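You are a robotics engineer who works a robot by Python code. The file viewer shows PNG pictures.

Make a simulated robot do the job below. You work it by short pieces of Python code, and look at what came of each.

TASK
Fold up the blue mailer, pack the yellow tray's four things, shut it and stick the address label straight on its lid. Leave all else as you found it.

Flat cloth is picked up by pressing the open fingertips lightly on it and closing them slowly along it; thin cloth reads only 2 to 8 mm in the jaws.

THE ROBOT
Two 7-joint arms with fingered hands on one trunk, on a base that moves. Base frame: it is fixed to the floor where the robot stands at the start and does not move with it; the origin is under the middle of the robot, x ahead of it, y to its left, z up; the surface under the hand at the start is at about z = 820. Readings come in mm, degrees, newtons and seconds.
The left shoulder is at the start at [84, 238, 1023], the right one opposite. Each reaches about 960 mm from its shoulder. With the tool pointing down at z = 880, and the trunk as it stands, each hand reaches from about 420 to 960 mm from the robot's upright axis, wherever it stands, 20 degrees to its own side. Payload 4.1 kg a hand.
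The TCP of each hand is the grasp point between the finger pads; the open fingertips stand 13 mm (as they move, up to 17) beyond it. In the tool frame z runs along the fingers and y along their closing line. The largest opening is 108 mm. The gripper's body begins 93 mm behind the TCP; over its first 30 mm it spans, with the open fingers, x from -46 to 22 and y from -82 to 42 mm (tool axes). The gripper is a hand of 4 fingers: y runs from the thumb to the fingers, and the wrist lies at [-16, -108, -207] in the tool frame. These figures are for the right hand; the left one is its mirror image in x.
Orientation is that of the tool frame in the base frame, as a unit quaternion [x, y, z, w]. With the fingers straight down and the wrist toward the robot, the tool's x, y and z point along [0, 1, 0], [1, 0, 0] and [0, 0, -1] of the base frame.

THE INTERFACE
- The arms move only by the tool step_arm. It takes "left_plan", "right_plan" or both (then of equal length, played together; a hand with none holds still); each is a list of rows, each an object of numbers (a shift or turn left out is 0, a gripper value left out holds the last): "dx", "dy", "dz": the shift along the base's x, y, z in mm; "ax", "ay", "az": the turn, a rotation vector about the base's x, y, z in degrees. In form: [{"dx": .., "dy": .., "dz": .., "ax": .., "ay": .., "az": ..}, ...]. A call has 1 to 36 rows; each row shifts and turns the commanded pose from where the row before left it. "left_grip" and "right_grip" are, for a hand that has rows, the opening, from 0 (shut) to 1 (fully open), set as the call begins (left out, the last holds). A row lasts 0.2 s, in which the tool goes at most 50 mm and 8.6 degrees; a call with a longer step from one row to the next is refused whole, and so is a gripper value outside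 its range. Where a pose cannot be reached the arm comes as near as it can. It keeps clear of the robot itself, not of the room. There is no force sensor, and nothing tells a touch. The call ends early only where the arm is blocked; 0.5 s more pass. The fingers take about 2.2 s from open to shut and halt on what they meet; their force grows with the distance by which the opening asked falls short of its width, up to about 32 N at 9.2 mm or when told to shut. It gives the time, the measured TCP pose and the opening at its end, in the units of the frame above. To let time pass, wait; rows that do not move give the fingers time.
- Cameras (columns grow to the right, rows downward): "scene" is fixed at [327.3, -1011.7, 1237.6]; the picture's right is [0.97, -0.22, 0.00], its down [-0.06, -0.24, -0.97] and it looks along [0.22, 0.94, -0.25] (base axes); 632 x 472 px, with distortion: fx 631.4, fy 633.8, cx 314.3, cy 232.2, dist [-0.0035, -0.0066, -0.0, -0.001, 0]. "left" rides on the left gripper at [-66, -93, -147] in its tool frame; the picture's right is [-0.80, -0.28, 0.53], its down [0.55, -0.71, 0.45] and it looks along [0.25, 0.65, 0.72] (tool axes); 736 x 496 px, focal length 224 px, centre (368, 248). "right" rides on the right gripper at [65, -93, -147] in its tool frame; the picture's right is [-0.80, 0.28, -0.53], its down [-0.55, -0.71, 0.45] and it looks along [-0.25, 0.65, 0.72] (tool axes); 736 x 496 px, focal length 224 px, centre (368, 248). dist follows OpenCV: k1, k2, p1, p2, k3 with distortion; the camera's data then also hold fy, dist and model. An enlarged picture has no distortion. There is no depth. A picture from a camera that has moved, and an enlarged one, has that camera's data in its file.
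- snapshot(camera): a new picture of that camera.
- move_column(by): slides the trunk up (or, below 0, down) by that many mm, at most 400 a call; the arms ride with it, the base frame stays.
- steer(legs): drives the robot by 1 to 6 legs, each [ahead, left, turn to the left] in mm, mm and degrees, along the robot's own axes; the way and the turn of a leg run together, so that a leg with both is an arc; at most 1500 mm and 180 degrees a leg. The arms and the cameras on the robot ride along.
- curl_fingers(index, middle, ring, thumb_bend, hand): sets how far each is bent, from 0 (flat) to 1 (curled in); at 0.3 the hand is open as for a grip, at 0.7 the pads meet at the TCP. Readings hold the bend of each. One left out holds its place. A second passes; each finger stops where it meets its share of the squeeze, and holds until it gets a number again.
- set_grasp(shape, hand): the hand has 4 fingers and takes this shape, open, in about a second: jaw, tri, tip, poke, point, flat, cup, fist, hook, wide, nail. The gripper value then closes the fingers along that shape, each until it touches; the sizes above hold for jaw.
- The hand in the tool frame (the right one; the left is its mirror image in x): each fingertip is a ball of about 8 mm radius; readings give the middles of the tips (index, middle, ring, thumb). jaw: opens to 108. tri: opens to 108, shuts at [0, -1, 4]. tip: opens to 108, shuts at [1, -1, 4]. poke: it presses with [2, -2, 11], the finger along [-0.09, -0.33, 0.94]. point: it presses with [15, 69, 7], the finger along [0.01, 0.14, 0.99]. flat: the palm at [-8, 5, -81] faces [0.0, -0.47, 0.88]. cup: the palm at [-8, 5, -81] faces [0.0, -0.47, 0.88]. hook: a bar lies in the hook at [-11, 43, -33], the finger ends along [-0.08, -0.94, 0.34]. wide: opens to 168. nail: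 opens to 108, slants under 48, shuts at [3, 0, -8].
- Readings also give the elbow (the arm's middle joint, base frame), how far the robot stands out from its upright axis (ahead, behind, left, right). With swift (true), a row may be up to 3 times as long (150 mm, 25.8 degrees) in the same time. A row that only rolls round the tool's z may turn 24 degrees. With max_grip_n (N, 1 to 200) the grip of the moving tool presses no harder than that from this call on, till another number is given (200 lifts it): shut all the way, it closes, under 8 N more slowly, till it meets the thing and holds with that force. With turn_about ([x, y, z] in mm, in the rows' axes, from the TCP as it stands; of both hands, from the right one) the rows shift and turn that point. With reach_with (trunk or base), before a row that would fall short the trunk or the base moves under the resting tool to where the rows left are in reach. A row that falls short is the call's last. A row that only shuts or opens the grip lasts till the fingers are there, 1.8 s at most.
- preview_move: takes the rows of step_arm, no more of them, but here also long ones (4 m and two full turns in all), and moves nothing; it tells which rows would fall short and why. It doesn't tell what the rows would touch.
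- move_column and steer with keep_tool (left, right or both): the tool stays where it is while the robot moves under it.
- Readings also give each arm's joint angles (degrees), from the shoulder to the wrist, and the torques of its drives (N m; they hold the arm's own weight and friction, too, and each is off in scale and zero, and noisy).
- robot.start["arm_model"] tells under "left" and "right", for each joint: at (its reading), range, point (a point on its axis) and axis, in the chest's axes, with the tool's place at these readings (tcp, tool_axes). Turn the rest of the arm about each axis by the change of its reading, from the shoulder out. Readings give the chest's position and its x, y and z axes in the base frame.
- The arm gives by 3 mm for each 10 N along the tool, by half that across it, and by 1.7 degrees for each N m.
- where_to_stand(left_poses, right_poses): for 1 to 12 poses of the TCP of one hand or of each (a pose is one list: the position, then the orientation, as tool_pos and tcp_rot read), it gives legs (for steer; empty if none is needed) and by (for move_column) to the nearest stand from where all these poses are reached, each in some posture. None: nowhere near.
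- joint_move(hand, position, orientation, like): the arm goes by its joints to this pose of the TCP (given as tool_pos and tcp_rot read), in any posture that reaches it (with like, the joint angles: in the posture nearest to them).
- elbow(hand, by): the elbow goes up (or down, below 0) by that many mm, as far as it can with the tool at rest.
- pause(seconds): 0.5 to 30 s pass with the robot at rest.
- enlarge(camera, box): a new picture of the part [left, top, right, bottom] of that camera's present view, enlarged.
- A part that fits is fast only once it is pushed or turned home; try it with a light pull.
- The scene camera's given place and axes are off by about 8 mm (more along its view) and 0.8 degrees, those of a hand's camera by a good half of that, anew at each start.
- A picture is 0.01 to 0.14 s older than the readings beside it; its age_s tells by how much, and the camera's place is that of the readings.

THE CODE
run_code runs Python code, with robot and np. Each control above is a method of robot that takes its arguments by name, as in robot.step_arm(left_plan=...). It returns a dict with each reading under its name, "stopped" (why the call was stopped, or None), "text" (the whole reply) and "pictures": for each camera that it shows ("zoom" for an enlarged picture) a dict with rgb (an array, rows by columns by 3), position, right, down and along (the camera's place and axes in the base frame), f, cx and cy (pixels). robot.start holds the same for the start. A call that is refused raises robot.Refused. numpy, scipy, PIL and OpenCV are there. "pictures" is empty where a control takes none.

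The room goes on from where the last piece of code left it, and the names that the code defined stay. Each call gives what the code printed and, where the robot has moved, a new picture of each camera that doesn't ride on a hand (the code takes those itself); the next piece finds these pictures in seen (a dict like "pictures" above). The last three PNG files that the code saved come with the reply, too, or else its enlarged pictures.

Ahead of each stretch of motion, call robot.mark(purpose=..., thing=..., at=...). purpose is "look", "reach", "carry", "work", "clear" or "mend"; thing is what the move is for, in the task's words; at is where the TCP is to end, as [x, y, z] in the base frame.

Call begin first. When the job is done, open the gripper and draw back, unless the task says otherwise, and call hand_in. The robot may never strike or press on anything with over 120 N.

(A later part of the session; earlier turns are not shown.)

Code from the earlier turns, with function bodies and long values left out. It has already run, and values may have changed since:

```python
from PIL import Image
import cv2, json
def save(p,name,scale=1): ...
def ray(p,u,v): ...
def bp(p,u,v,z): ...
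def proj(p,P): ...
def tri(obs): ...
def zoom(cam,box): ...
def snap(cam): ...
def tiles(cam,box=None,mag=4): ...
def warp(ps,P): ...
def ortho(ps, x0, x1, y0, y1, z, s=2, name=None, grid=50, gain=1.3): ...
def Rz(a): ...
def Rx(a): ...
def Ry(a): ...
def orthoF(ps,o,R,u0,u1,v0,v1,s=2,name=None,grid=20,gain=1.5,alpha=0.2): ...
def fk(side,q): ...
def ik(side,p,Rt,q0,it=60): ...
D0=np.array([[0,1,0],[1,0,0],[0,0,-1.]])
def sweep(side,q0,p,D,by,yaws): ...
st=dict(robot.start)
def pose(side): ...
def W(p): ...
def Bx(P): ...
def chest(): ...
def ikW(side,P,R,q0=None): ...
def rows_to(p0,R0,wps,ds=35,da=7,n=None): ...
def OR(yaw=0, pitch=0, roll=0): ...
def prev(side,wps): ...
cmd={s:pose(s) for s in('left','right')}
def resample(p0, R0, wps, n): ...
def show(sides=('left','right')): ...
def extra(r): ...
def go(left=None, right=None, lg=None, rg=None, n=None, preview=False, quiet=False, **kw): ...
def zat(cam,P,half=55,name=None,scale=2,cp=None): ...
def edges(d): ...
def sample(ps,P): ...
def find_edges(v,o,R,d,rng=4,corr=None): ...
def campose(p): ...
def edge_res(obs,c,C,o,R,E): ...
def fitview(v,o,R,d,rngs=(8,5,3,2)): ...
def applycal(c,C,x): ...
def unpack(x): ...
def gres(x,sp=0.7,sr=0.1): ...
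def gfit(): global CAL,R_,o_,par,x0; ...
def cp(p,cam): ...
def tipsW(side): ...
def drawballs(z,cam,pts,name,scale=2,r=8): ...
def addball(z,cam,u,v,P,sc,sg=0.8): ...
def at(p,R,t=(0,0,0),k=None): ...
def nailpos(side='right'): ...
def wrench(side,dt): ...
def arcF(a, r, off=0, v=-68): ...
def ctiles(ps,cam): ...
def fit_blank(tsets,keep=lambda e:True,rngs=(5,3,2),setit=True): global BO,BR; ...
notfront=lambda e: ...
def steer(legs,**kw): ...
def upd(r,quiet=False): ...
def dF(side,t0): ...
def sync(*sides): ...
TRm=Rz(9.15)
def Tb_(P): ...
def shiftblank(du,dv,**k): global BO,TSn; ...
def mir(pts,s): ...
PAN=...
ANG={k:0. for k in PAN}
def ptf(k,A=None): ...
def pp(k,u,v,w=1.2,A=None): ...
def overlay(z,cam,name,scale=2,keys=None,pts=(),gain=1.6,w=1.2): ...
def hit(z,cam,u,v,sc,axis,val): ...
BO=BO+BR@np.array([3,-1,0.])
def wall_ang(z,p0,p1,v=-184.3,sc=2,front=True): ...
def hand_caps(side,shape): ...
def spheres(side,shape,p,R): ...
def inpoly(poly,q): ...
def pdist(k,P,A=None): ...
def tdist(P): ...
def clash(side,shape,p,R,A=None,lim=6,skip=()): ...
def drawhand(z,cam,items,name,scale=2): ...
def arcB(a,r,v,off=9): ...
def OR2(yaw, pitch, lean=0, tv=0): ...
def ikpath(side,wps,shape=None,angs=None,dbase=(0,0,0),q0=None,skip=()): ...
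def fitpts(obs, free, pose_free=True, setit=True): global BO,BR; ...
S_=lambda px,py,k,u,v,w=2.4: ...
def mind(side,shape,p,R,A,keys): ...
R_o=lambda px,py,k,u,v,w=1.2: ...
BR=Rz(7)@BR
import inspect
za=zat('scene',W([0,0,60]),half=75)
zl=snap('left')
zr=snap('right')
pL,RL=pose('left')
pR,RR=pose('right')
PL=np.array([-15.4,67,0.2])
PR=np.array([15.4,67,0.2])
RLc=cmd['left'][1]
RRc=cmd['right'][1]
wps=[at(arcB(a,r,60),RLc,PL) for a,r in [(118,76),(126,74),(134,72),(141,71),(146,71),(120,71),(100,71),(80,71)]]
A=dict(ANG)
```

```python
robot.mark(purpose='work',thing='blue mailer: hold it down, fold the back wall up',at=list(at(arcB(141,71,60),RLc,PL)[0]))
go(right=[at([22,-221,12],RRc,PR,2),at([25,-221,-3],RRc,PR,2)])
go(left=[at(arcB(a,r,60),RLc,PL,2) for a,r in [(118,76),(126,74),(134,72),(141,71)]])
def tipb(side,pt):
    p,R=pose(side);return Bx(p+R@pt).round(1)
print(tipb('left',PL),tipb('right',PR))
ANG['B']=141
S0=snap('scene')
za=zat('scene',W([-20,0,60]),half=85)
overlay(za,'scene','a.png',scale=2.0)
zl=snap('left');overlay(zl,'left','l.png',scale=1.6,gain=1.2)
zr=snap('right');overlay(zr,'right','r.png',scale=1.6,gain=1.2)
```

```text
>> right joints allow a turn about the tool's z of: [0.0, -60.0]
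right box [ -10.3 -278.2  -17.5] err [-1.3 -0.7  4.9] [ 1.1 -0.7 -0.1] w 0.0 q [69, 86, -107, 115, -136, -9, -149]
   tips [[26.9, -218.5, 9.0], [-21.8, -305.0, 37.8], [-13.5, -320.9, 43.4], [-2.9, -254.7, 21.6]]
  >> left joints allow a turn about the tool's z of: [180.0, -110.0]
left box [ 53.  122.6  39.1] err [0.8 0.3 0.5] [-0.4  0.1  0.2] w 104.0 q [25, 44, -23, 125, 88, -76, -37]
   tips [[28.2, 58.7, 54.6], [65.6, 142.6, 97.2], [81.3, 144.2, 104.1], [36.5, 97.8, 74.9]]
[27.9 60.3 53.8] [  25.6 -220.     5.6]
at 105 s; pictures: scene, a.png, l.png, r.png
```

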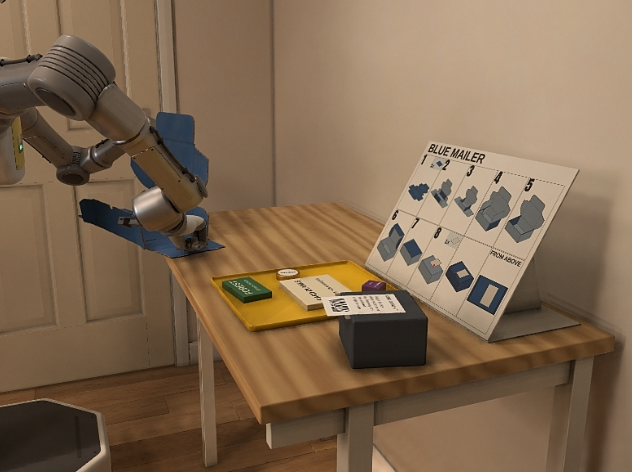

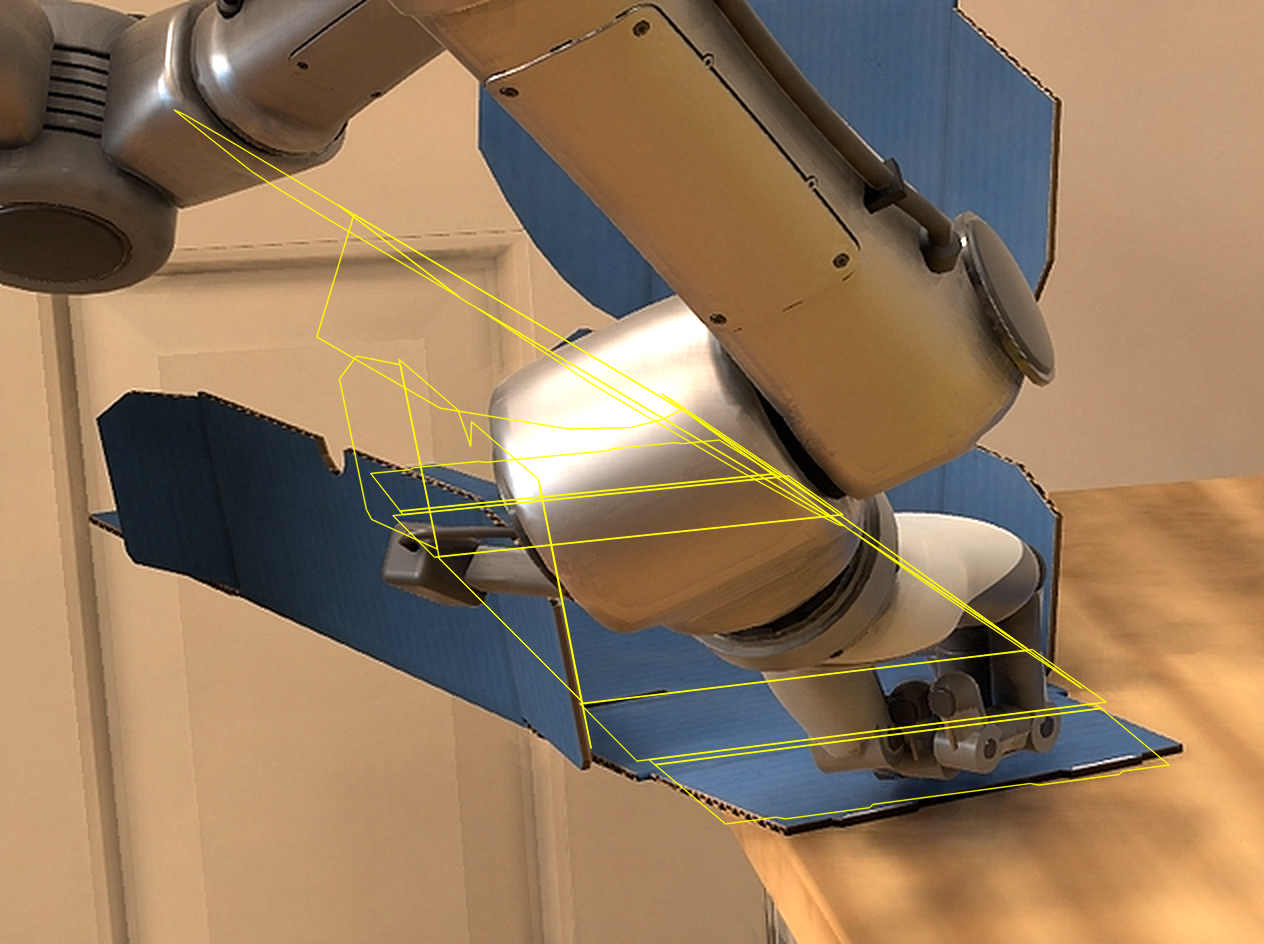

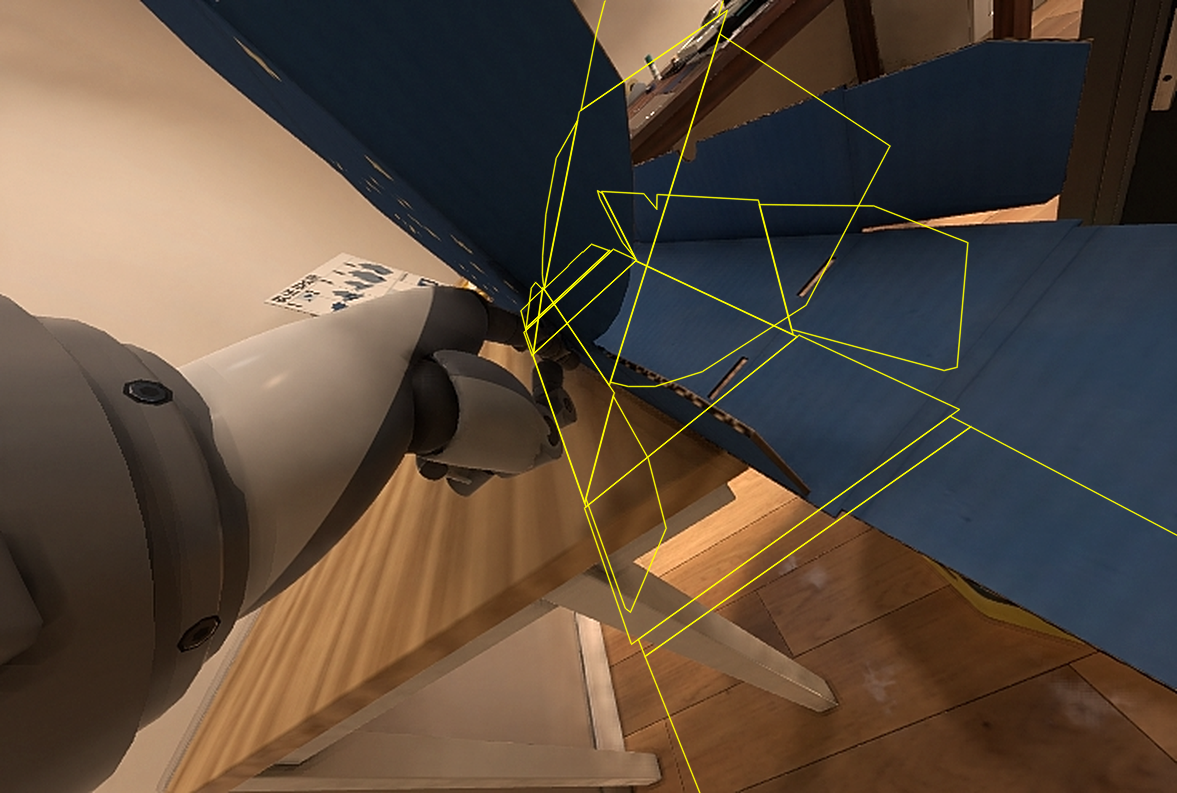

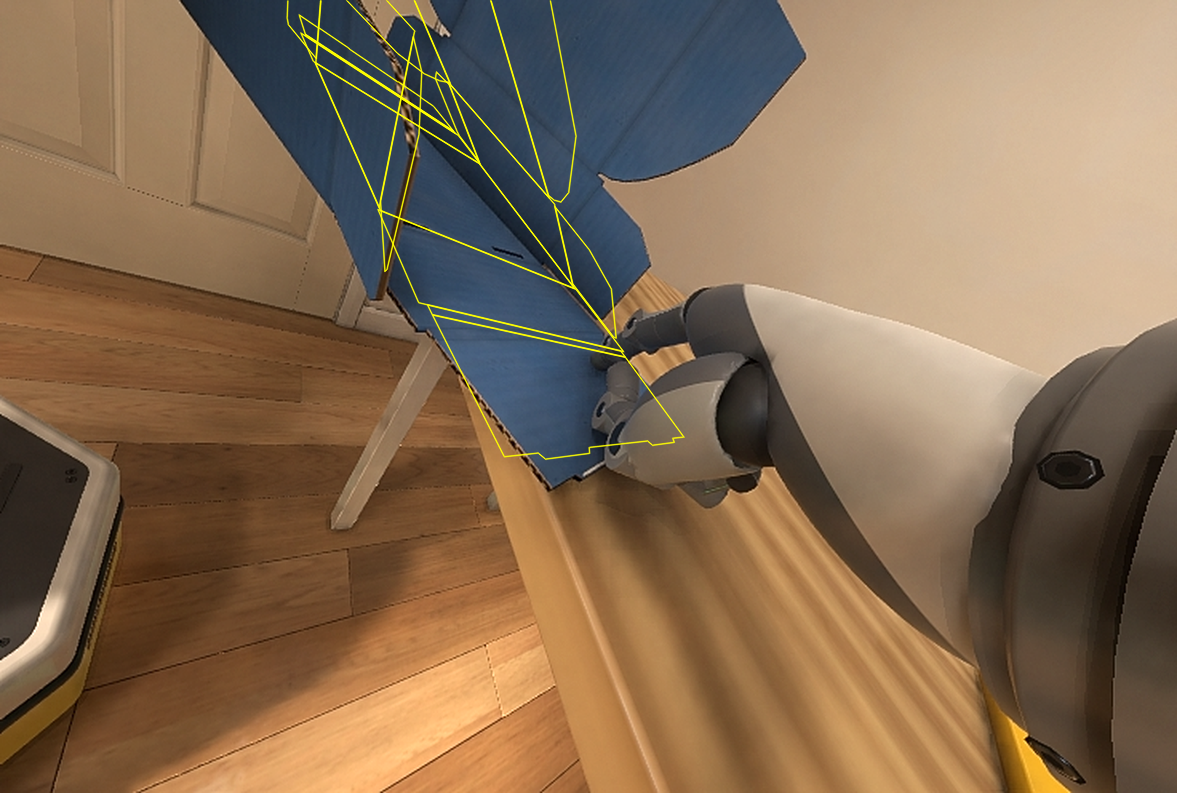

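```python
S_=lambda *a:(za,'scene',2.0)+a
R_o=lambda *a:(zr,'right',1.6)+a
L_o=lambda *a:(zl,'left',1.6)+a
obs=[S_(787,831,'IR',-70.5,-273.8,1.2),S_(1182,747,'IR',70.5,-273.8,1.2),S_(201,394,'F',-153,113,1.2),S_(97,417,'eFL',-135.2,184.3,1.2),S_(131,392,'eFL',-147.8,159.3,1.2),
S_(1061,516,'eBR',135.2,-184.3,1.2),S_(1056,262,'dR',219,-171.9,1.2),S_(1059,100,'dR',271.8,-171.9,1.2),S_(89,518,'IL',-70.5,273.8,1.2),S_(479,148,'dL',219,171.9,1.2),
R_o(549,489,'IR',-70.5,-273.8,1.2),R_o(805,57,'dR',219,-171.9,1.2),R_o(735,143,'dR',179,-146,1.2),R_o(650,263,'eBR',135.2,-184.3,1.2),R_o(641,228,'eBR',147.8,-159.3,1.2),
L_o(1092,41,'eFL',-135.2,184.3,1.2),L_o(992,39,'eFL',-147.8,159.3,1.2),L_o(845,88,'F',-153,113,1.2),L_o(1077,220,'SL',-77.5,193,1.2)]
BO_prev,BR_prev=BO.copy(),BR.copy()
ANG['B']=90
for i in range(3): fitpts(obs,['F','B','lid','dL','eFL','dR'])
print(Tb_(BO),np.degrees(np.arctan2(BR[1,0],BR[0,0]))-9.15)
overlay(za,'scene','a.png',scale=2.0);overlay(zl,'left','l.png',scale=1.6,gain=1.2);overlay(zr,'right','r.png',scale=1.6,gain=1.2)
print(tipb('left',PL),tipb('right',PR))
```

```text
shift [-52.  -15.4  12.9] {'F': 81.9, 'B': 88.4, 'lid': -15.6, 'dL': 66.6, 'eFL': -10.8, 'dR': 19.0} res [ 2.5  2.8  1.3  2.4  2.   4.4 15.5  5.   1.1  7.7  5.3 26.8 31.5  3.4
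  1.6  5.6  5.7  3.   5.1]
shift [-0.1 -0.   0. ] {'F': 81.9, 'B': 88.4, 'lid': -15.6, 'dL': 66.6, 'eFL': -10.8, 'dR': 19.1} res [ 2.5  2.8  1.4  2.4  2.   4.4 15.5  5.   1.   7.8  5.3 26.8 31.5  3.4
  1.6  5.7  5.7  3.   5.1]
shift [-0. -0.  0.] {'F': 81.9, 'B': 88.4, 'lid': -15.6, 'dL': 66.6, 'eFL': -10.8, 'dR': 19.1} res [ 2.5  2.8  1.4  2.4  2.   4.4 15.5  5.   1.   7.8  5.3 26.8 31.5  3.4
  1.6  5.7  5.7  3.   5.1]
[-210.87440858  152.914275      0.        ] 18.985264747086582
[94.9 56.  53.8] [  29.9 -216.8    5.6]
at 105 s; pictures: a.png, l.png, r.png
```

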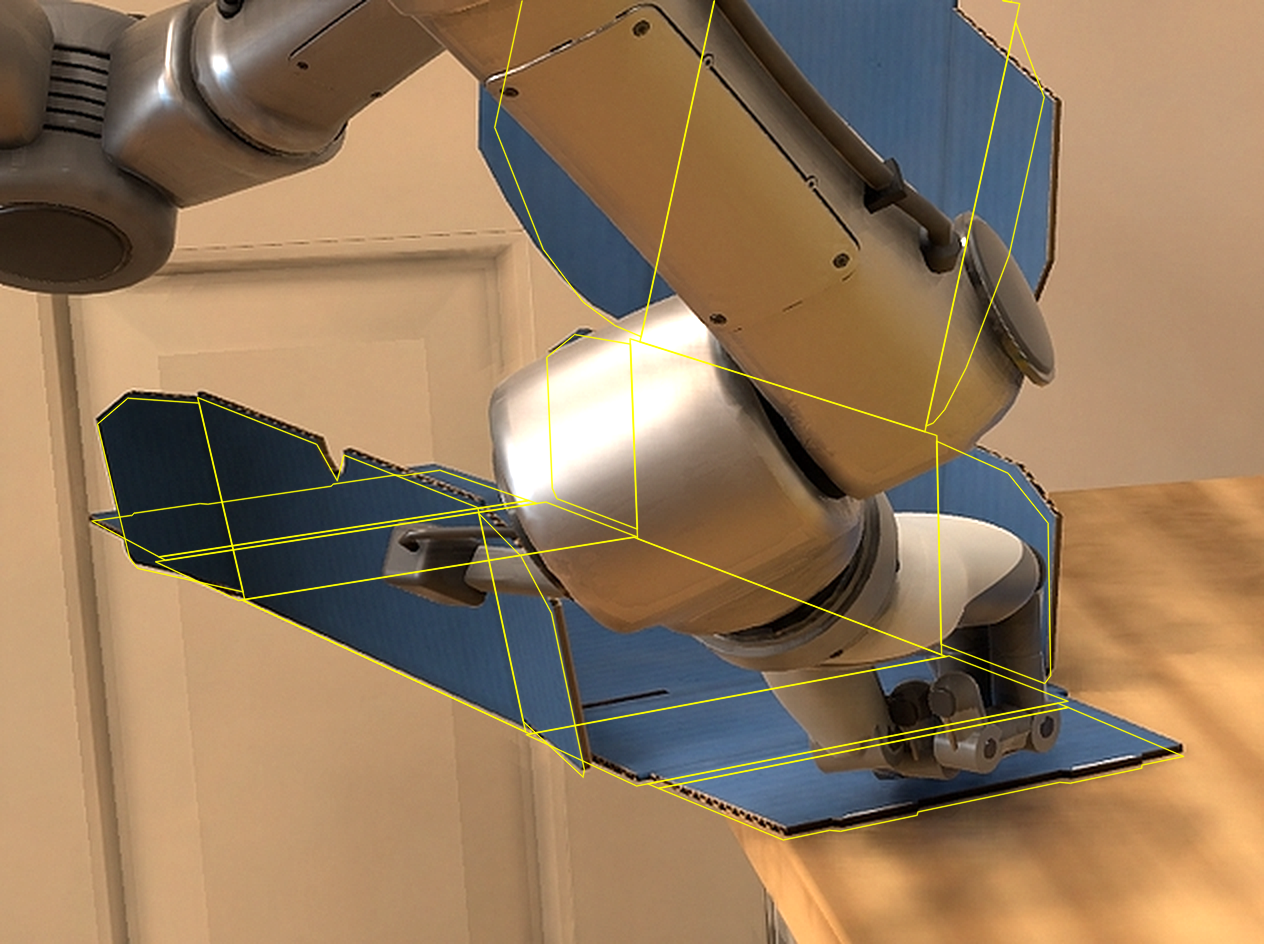

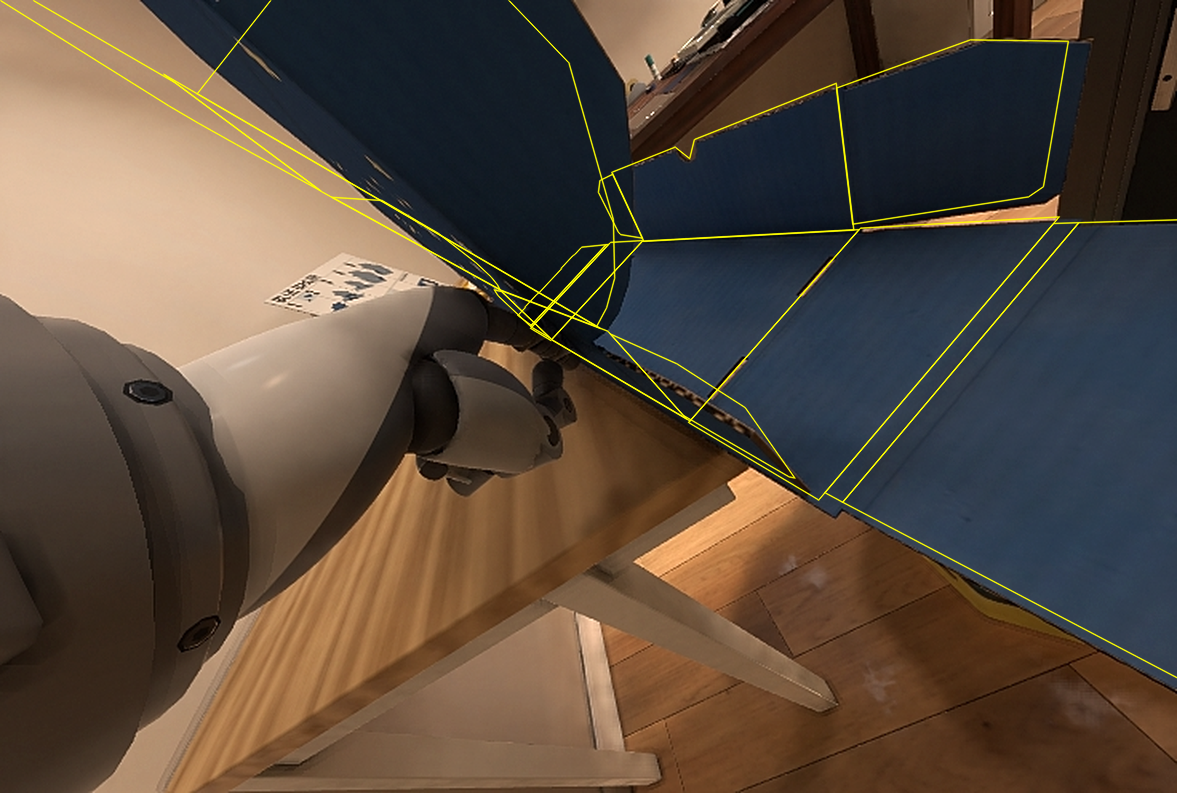

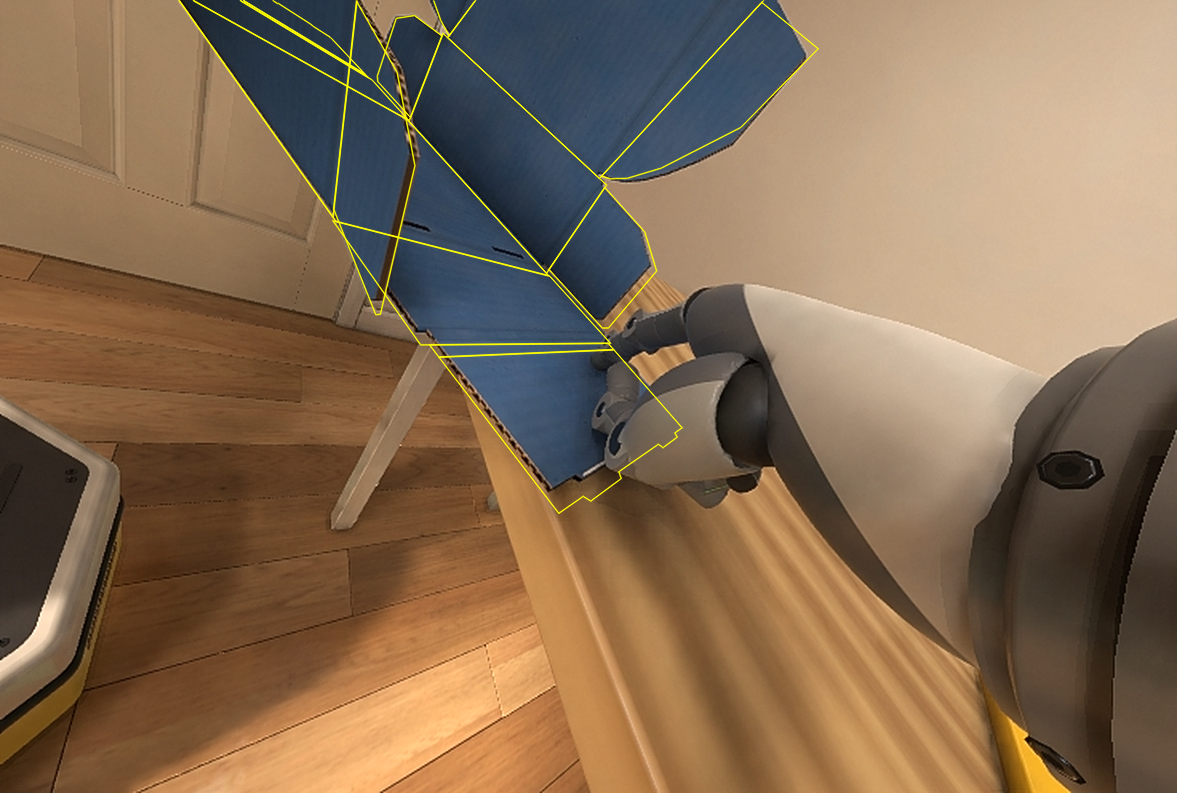

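```python
obs[11]=R_o(805,57,'dR',271.8,-171.9,1.2);obs[12]=R_o(735,143,'dR',219,-171.9,1.2)
for i in range(2): fitpts(obs,['F','B','lid','dL','eFL','dR','eBR'])
print(Tb_(BO),np.degrees(np.arctan2(BR[1,0],BR[0,0]))-9.15)
overlay(za,'scene','a.png',scale=2.0);overlay(zl,'left','l.png',scale=1.6,gain=1.2);overlay(zr,'right','r.png',scale=1.6,gain=1.2)
print(tipb('left',PL),tipb('right',PR))
print(tipsW('left'))
def com(A=None):
    M=0;C=np.zeros(3)
    for k in PAN:
        P=np.array(PAN[k][3],float);m=cv2.moments(P.astype(np.float32));a=abs(m['m00']);c=(m['m10']/m['m00'],m['m01']/m['m00'])
        M+=a;C+=a*pp(k,c[0],c[1],1.2,A)
    return C/M
print('com',com().round(1),Tb_(W(com())).round(1))
```

```text
shift [3.6 7.6 0.3] {'F': 83.1, 'B': 87.8, 'lid': -1.7, 'dL': 33.9, 'eFL': -11.1, 'dR': -7.7, 'eBR': -3.4} res [0.2 0.3 0.8 0.7 0.1 0.5 1.  0.3 0.5 0.2 1.3 0.8 1.2 1.4 0.2 1.1 0.9 1.5
 1.4]
shift [-0. -0. -0.] {'F': 83.1, 'B': 88.3, 'lid': -2.2, 'dL': 32.7, 'eFL': -11.1, 'dR': -8.5, 'eBR': -3.9} res [0.2 0.3 0.8 0.7 0.1 0.5 1.  0.4 0.5 0.3 1.3 0.7 1.2 1.4 0.3 1.1 1.  1.5
 1.4]
[-209.94068449  161.20329345    0.        ] 19.286441068908083
[91.6 47.9 53.8] [  25.2 -224.4    5.6]
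[array([301.13454285, 743.01918987, 875.05229283]), array([315.13563627, 833.82018842, 917.72556368]), array([329.92794967, 839.524408  , 924.6327587 ]), array([298.80220306, 782.98108934, 895.36723269])]
com [24.8 -0.2 65.1] [-186.5  169.2   65.1]
at 105 s; pictures: a.png, l.png, r.png
```

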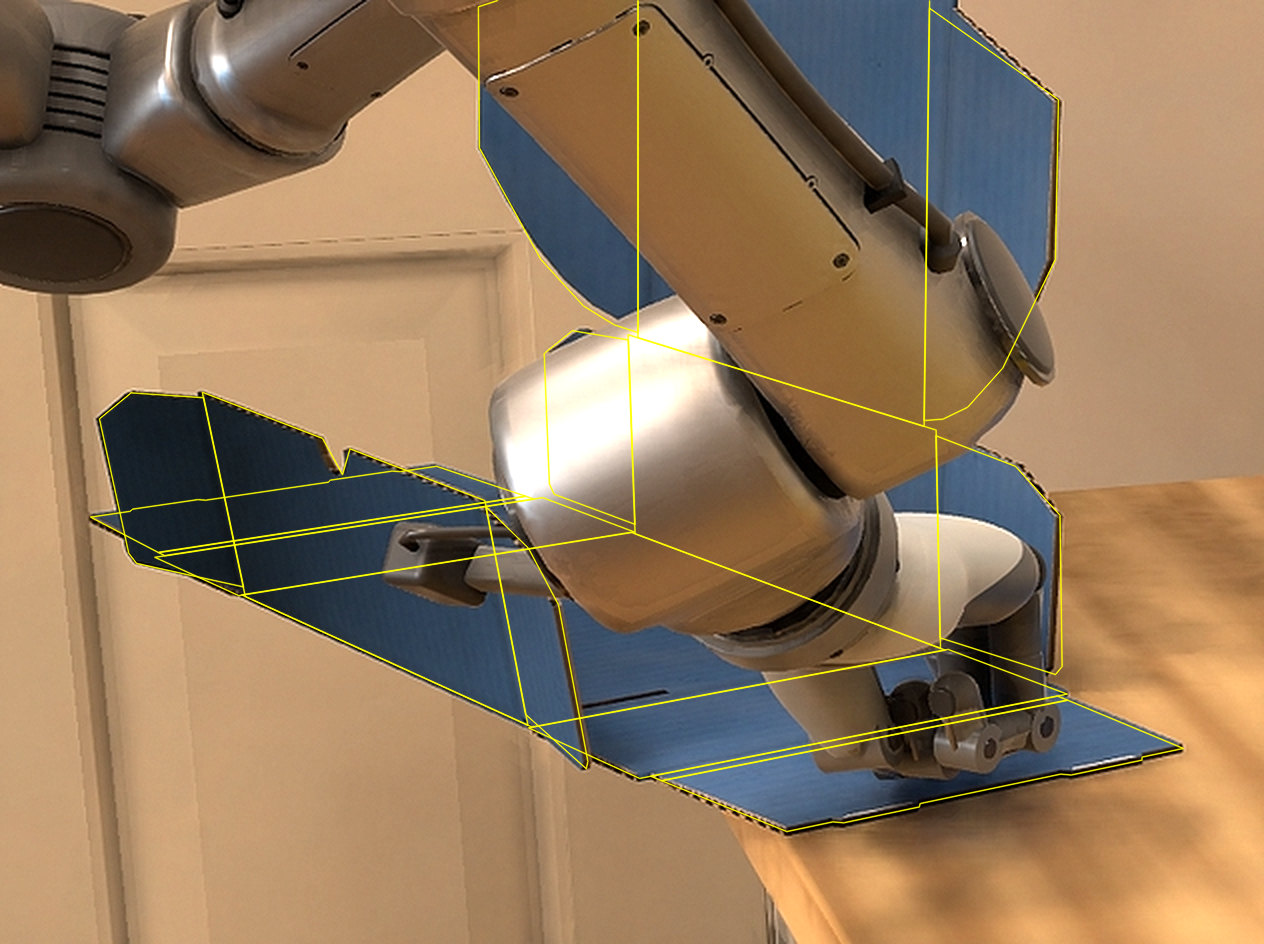

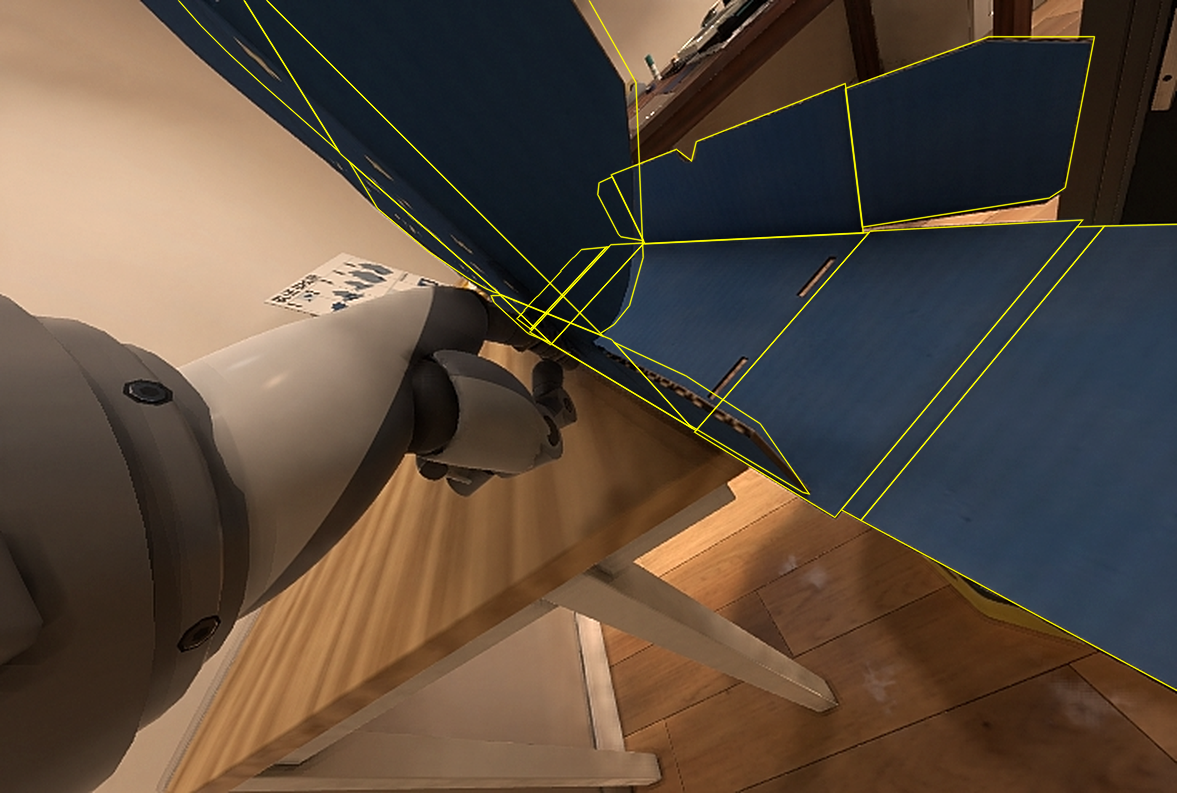

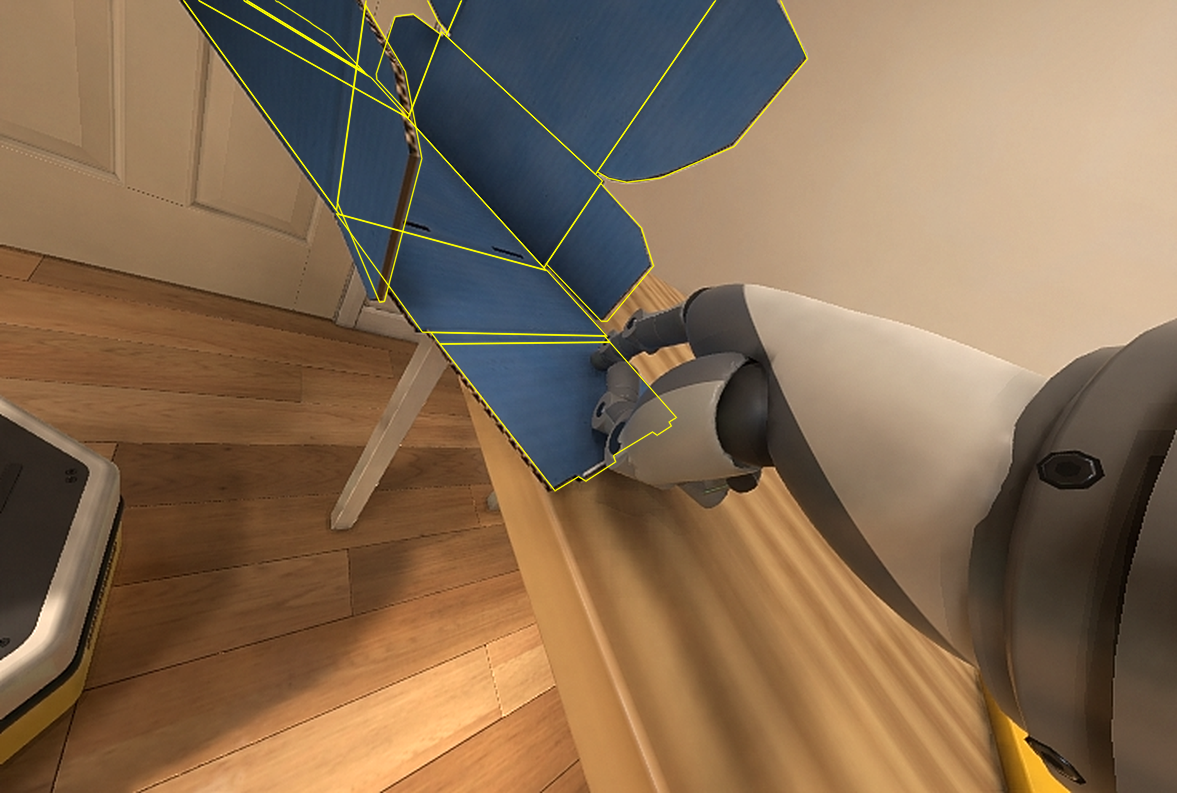

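```python
pL,RL=pose('left')
print(clash('left','point',pL,RL,lim=15))
print([Bx(t).round(1) for t in tipsW('left')])
z1=zoom('left',[270,150,420,250]);save(z1,'l.png',1.6)
im=np.array(Image.open('l.png')).astype(float);Image.fromarray(np.clip((im/255)**0.6*255,0,255).astype(np.uint8)).save('l.png')
z2=zoom('scene',[120,100,240,190]);overlay(z2,'scene','a.png',scale=2.0)
print(st['left_joint torques'],st['left_bend'])
```

```text
index/B:3 index/lid:6
[array([91.5, 46.3, 54.6]), array([147.1, 119.4,  97.2]), array([162.8, 117.4, 104.1]), array([108.5,  82.5,  74.9])]
[14.99, 7.39, 6.32, 5.91, 0.08, 0.58, 0.08] [0.28, 0.99, 1.0, 0.98]
at 105 s; pictures: l.png, a.png
```

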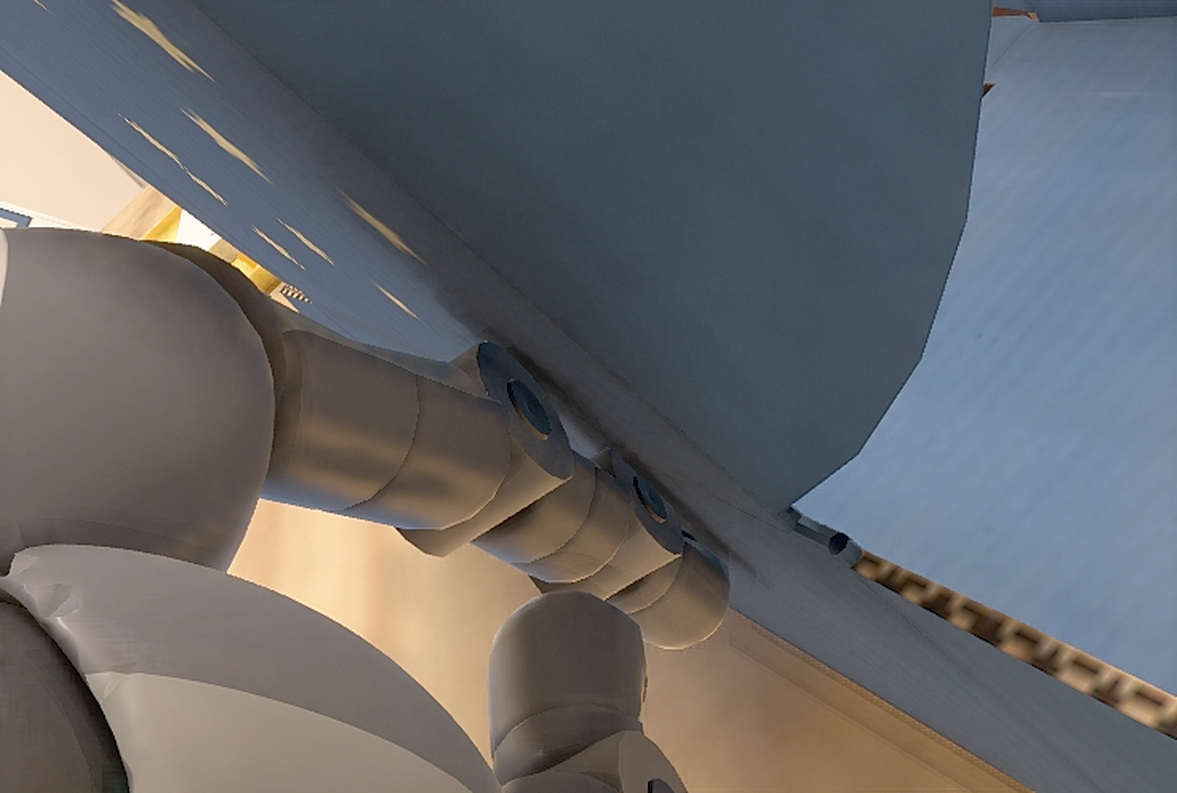

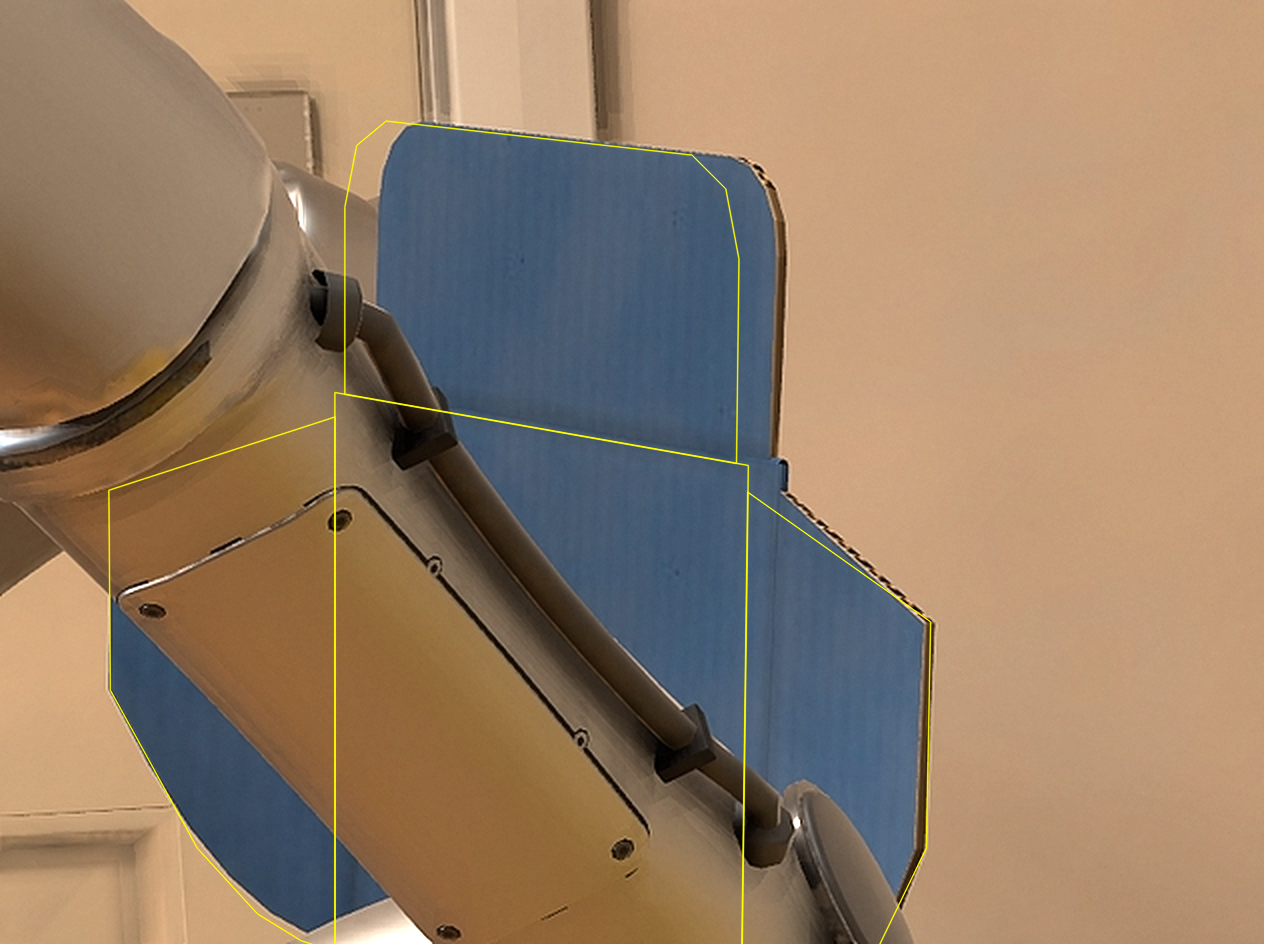

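```python
obs+= [(z2,'scene',2.0,784,461,'lid',302,-105,1.2),(z2,'scene',2.0,781,212,'T',350,-99.5,1.2),(z2,'scene',2.0,931,622,'dR',271.8,-171.9,1.2),(z2,'scene',2.0,110,690,'dL',219,171.9,1.2)]
for i in range(3): fitpts(obs,['F','B','lid','dL','eFL','dR','eBR','T'])
print(Tb_(BO),np.degrees(np.arctan2(BR[1,0],BR[0,0]))-9.15)
print(clash('left','point',pL,RL,lim=15));print('com',com().round(1),Tb_(W(com())).round(1))
print([ (v, round(float((-189-Tb_(W([0,v,0]))[0])/np.cos(np.radians(19.3))),1)) for v in (-274,-221,-116,0,61,116)])
print('base',Bx(np.r_[st['robot x, y, heading'][:2],820.5]).round(), 'L shoulder etc', Bx(np.array(st['chest position'])).round())
```

```text
shift [0.6 0.5 0.1] {'F': 83.0, 'B': 84.0, 'lid': 0.9, 'dL': 46.3, 'eFL': -11.1, 'dR': -0.9, 'eBR': 0.2, 'T': -0.2} res [ 0.4  0.7  0.9  0.8  0.1  0.6  1.   0.2  0.7  0.1  1.5  0.8  1.   1.2
  0.4  1.1  0.7  1.5  1.6  0.8 11.2  0.2  0. ]
shift [ 0.  0. -0.] {'F': 82.9, 'B': 84.0, 'lid': 0.9, 'dL': 46.4, 'eFL': -11.1, 'dR': -0.9, 'eBR': 0.2, 'T': -0.2} res [ 0.4  0.7  0.9  0.8  0.1  0.6  1.   0.2  0.7  0.1  1.5  0.8  1.   1.2
  0.4  1.1  0.7  1.5  1.6  0.8 11.2  0.2  0. ]
shift [ 0.  0. -0.] {'F': 82.9, 'B': 84.0, 'lid': 0.9, 'dL': 46.4, 'eFL': -11.1, 'dR': -0.9, 'eBR': 0.2, 'T': -0.2} res [ 0.4  0.7  0.9  0.8  0.1  0.6  1.   0.2  0.7  0.1  1.5  0.8  1.   1.2
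  0.4  1.1  0.7  1.5  1.6  0.8 11.2  0.2  0. ]
[-209.53136523  161.85949851    0.        ] 19.33999417015164
index/B:-1 thumb/B:14 index/lid:-0 thumb/lid:14 palm/lid:11 palm/dL:11
com [27.2 -0.3 64.9] [-183.7  170.6   64.9]
[(-274, -74.4), (-221, -55.8), (-116, -18.9), (0, 21.8), (61, 43.2), (116, 62.5)]
base [-379.  141.    0.] L shoulder etc [-378.  139.  345.]
at 105 s; pictures: none, as the robot has not moved
```

```python
q=cp(zl,'left')
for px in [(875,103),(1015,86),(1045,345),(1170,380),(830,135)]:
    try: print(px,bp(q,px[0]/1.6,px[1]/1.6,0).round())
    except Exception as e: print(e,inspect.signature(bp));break
save(zl,'l.png',1.6)
print(robot.start['arm_model']['left']['range'],robot.start['arm_model']['right']['range'])
```

```text
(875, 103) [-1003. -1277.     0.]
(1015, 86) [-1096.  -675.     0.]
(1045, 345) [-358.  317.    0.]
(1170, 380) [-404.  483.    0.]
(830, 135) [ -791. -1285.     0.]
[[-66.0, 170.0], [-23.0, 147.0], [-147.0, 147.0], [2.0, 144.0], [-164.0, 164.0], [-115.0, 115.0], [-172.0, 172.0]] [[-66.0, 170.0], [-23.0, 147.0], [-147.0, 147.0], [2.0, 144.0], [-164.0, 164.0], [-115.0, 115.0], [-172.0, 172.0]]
at 105 s; pictures: l.png
```

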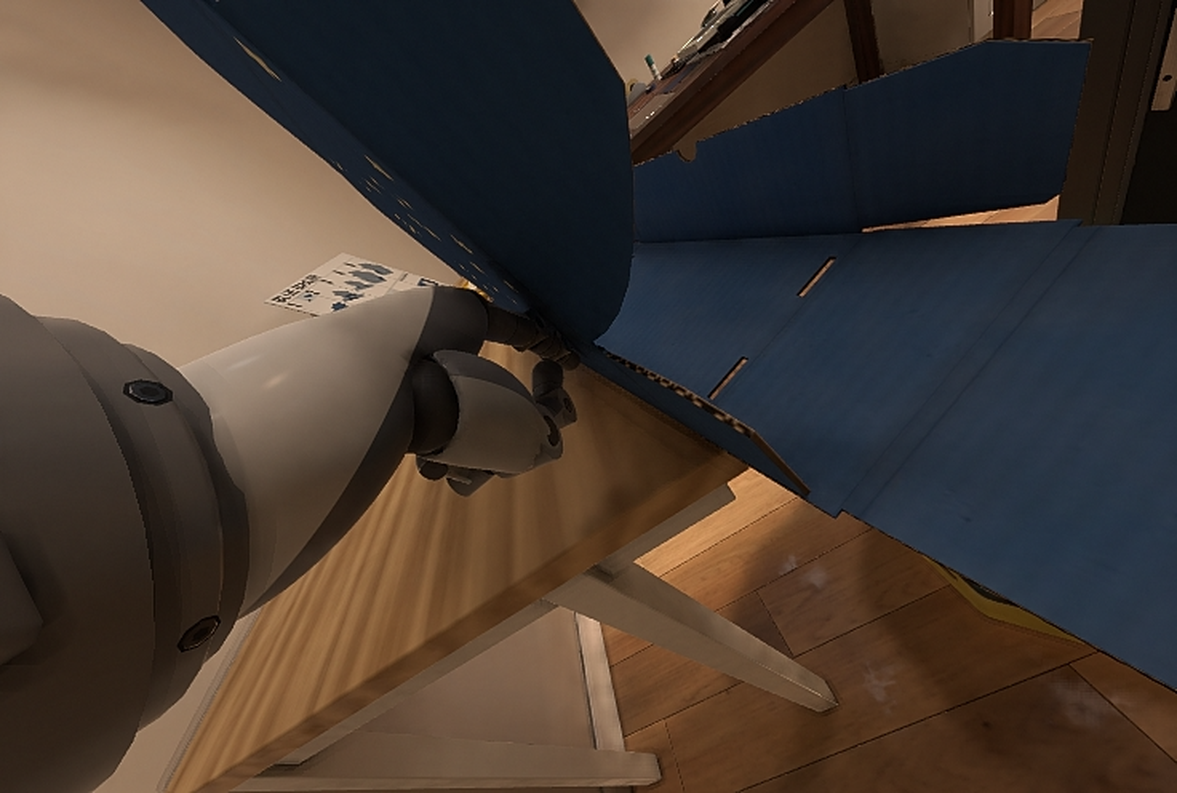

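```python
def OR2(yaw,pitch,lean=0,tv=0,B=None):
    return (BR if B is None else B)@Rx(tv)@Ry(lean)@Rz(yaw)@Ry(-pitch)@D0
sync('left')
wps=[at([122,100,57],OR2(-108,13,8),PL),at([140,200,70],OR2(-98,13,8),PL),at([110,275,100],OR2(-85,13,0),PL)]
ql=ikpath('left',wps,'point',[{'B':70},{'B':58},{'B':55}])
print('after steer')
dB=(BR.T@TRm@np.array([-200,-30,0.]))
print(dB)
wl=[at(np.array([110,275,100])+dB,OR2(-85,13,0),PL),at([-135,170,70],OR2(-55,13),PL),at([-120,20,30],OR2(-32,13),PL),at([-92,-30,13],OR2(-28,13),PL)]
ql=ikpath('left',wl,'point',[{'B':60}]*4,dbase=dB,q0=ql)
piv=W([25,-224,0])
def rotp(w,a): 
    Rr=Rz(a);return (piv+Rr@(w[0]-piv),Rr@w[1])
for a,y in [(-12,-22),(-25,-15),(-37,-8),(-49,0)]:
    ql=ikpath('left',[rotp(at([-86.5,-30,12],OR2(y,16),PL),a)],dbase=dB,q0=ql)
print('right')
qr=st['right_joint angles']
for f in (0.25,.5,.75,1): qr=ikpath('right',[cmd['right']],dbase=dB*f,q0=qr)
```

```text
[154 157  37] [ 29  58 -28 116 107 -68 -42] e 0.0 mg 28 elb [ 31. 568. 181.] 
[162 263  52] [ 15  68 -14 118 112 -67 -44] e 0.0 mg 26 elb [-32. 640. 213.] 
[120 341  85] [-16  71  16 133 106 -60 -38] e 0.0 mg 11 elb [-152.  700.  232.] 
after steer
[-198.64919595   37.92752231    0.        ]
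[-79 379  85] [-15  70  16 134 106 -61 -38] e 0.0 mg 10 elb [-351.  736.  226.] 
[-160  232   55] [  5  77 -49 144   5 -52  55] e 128.8 mg 0 elb [-278.  714.  238.] 
[-167   68   15] [  6  10 -55 137 -24 -95  38] e 0.0 mg 7 elb [-364.  400.  -31.] 
[-142   14   -2] [  9   3 -53 125 -27 -91  40] e 0.0 mg 19 elb [-364.  347.  -31.] index/F:4
[-89  38  -6] [ 14  16 -51 126 -15 -82  43] e 0.0 mg 18 elb [-297.  416.  -12.] 
[-34  52  -6] [ 22  29 -50 124  -1 -73  47] e 0.0 mg 20 elb [-226.  470.   35.] 
[18 55 -6] [ 29  36 -51 118  10 -62  47] e 0.0 mg 26 elb [-180.  494.   79.] 
[68 46 -6] [ 35  39 -52 110  19 -54  43] e 0.0 mg 34 elb [-149.  491.  109.] 
right
[ -23 -273  -22] [  77   79 -111  108 -142   -8 -137] e 0.0 mg 22 elb [-341. -476.  400.] 
[ -23 -273  -22] [  82   72 -116  100 -142  -11 -132] e 0.0 mg 22 elb [-344. -452.  407.] 
[ -23 -273  -22] [  86   65 -121   91 -141  -16 -127] e 0.0 mg 23 elb [-348. -423.  411.] 
[ -23 -273  -22] [  89   58 -125   81 -141  -21 -121] e 0.0 mg 22 elb [-354. -388.  410.]
at 105 s; pictures: none, as the robot has not moved
```

```python
def legT(leg,f=1.0):
    # rigid motion of the robot for a share f of an arc leg
    x,y,h=st['robot x, y, heading'];p=np.array([x,y,0.]);n=40
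    for i in range(n): p=p+Rz(h+leg[2]*f*(i+.5)/n)@np.array([leg[0],leg[1],0.])*f/n
    Rd=Rz(leg[2]*f);o=np.array([x,y,0.])
    return (lambda P: Rd@(P-o)+p),Rd
def ikp(side,wps,shape=None,angs=None,leg=(0,0,0),q0=None,skip=(),dz=0,f=1.0):
    q=st[side+'_joint angles'] if q0 is None else q0;c,C=chest();T,Rd=legT(leg,f);c=T(c)+[0,0,dz];C=Rd@C
    for i,w in enumerate(wps):
        q,e,mg=ik(side,C.T@(w[0]-c),C.T@w[1],q)
        A=dict(ANG);A.update(angs[min(i,len(angs)-1)] if angs else {})
        el=Tb_(c+C@fk(side,q)[2][3]).round()
        print(Bx(w[0]).round().astype(int),np.round(q).astype(int),'e',round(e,1),'mg',round(mg),'elbT',el,clash(side,shape,w[0],w[1],A,skip=skip) if shape else '')
    return q
leg=(-210,0,16)
wps=[at([122,100,57],OR2(-108,13,8),PL),at([135,190,75],OR2(-95,13,8),PL),at([120,235,110],OR2(-80,13,0),PL)]
ql=ikp('left',wps,'point',[{'B':70},{'B':58},{'B':55}])
print('ride')
for f in (.25,.5,.75,1):
    T,Rd=legT(leg,f);wr=(T(wps[-1][0]),Rd@wps[-1][1]);print(Bx(wr[0]+wr[1]@PL).round(),clash('left','point',*wr,dict(ANG,B=58),lim=20))
wl=[wr,at([-105,190,110],OR2(-45,10),PL),at([-120,50,70],OR2(-32,10),PL),at([-115,-20,25],OR2(-28,13),PL),at([-92,-30,13],OR2(-28,13),PL)]
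ql=ikp('left',wl,'point',[{'B':60}],leg=leg,q0=ql)
for a,y in [(-12,-22),(-25,-15),(-37,-8),(-49,0)]:
    ql=ikp('left',[rotp(at([-86.5,-30,12],OR2(y,16),PL),a)],leg=leg,q0=ql)
print('right')
qr=st['right_joint angles']
for f in (0.25,.5,.75,1): qr=ikp('right',[cmd['right']],leg=leg,f=f,q0=qr)
qr=ikp('right',[rotp(at(p,OR2(y,13),PR),-49) for p,y in [([25,-224,40],75),([110,-200,60],90),([125,-60,60],95),(arcB(141,71,-50),92)]],leg=leg,q0=qr)
```

```text
[154 157  37] [ 29  58 -28 116 107 -68 -42] e 0.0 mg 28 elbT [-369.  708.  181.] 
[154 254  57] [ 14  69 -14 122 110 -63 -39] e 0.0 mg 22 elbT [-458.  759.  219.] 
[124 302  95] [-12  78   7 138  98 -48 -25] e 0.0 mg 6 elbT [-561.  782.  268.] 
ride
[ 62. 285. 110.] 
[  1. 331. 110.] 
[-63. 372. 110.] 
[-131.  409.  110.] 
[-145  475   95] [-12  77   7 138  97 -50 -25] e 0.0 mg 6 elbT [-939.  741.  260.] 
[-141  248   99] [ 37  57 -57 144  26 -72  53] e 74.8 mg 0 elbT [-699.  720.  190.] 
[-168   98   59] [  40   20  -72  138    2 -101   64] e 0.0 mg 6 elbT [-588.  532.   71.] 
[-165   24   10] [ 24   3 -69 121 -17 -94  50] e 0.0 mg 21 elbT [-657.  411.   -3.] 
[-142   14   -2] [ 24   2 -67 116 -16 -90  49] e 0.0 mg 25 elbT [-653.  406.   -1.] index/F:4
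[-89  38  -6] [ 30  12 -65 116  -7 -78  50] e 0.0 mg 28 elbT [-627.  481.   24.] 
[-34  52  -6] [ 38  20 -64 112   5 -67  50] e 0.0 mg 32 elbT [-595.  534.   67.] 
[18 55 -6] [ 44  24 -63 105  15 -56  45] e 0.0 mg 39 elbT [-569.  555.  101.] 
[68 46 -6] [ 49  23 -63  96  25 -48  38] e 0.0 mg 46 elbT [-542.  551.  127.] 
right
[ -23 -273  -22] [  72   85 -109  110 -144   -8 -136] e 0.0 mg 20 elbT [-374. -396.  403.] 
[ -23 -273  -22] [  75   85 -112  104 -144  -12 -132] e 0.0 mg 20 elbT [-384. -376.  408.] 
[ -23 -273  -22] [  77   84 -115   98 -145  -15 -128] e 0.0 mg 19 elbT [-394. -357.  411.] 
[ -23 -273  -22] [  78   83 -117   91 -146  -18 -124] e 0.0 mg 18 elbT [-405. -338.  412.] 
[ -27 -266   25] [  96   84 -133   99 -141   -9 -119] e 0.0 mg 14 elbT [-412. -329.  468.] 
[  60 -327   45] [  95   70 -137   67 -155  -40 -103] e 0.0 mg 9 elbT [-350. -257.  453.] 
[ 180 -250   45] [  89   48 -137   39 -153  -51  -93] e 0.0 mg 10 elbT [-293. -138.  393.] 
[ 120 -167   38] [ 100   55 -138   72 -145  -27 -104] e 0.0 mg 9 elbT [-312. -165.  463.]
at 105 s; pictures: none, as the robot has not moved
```

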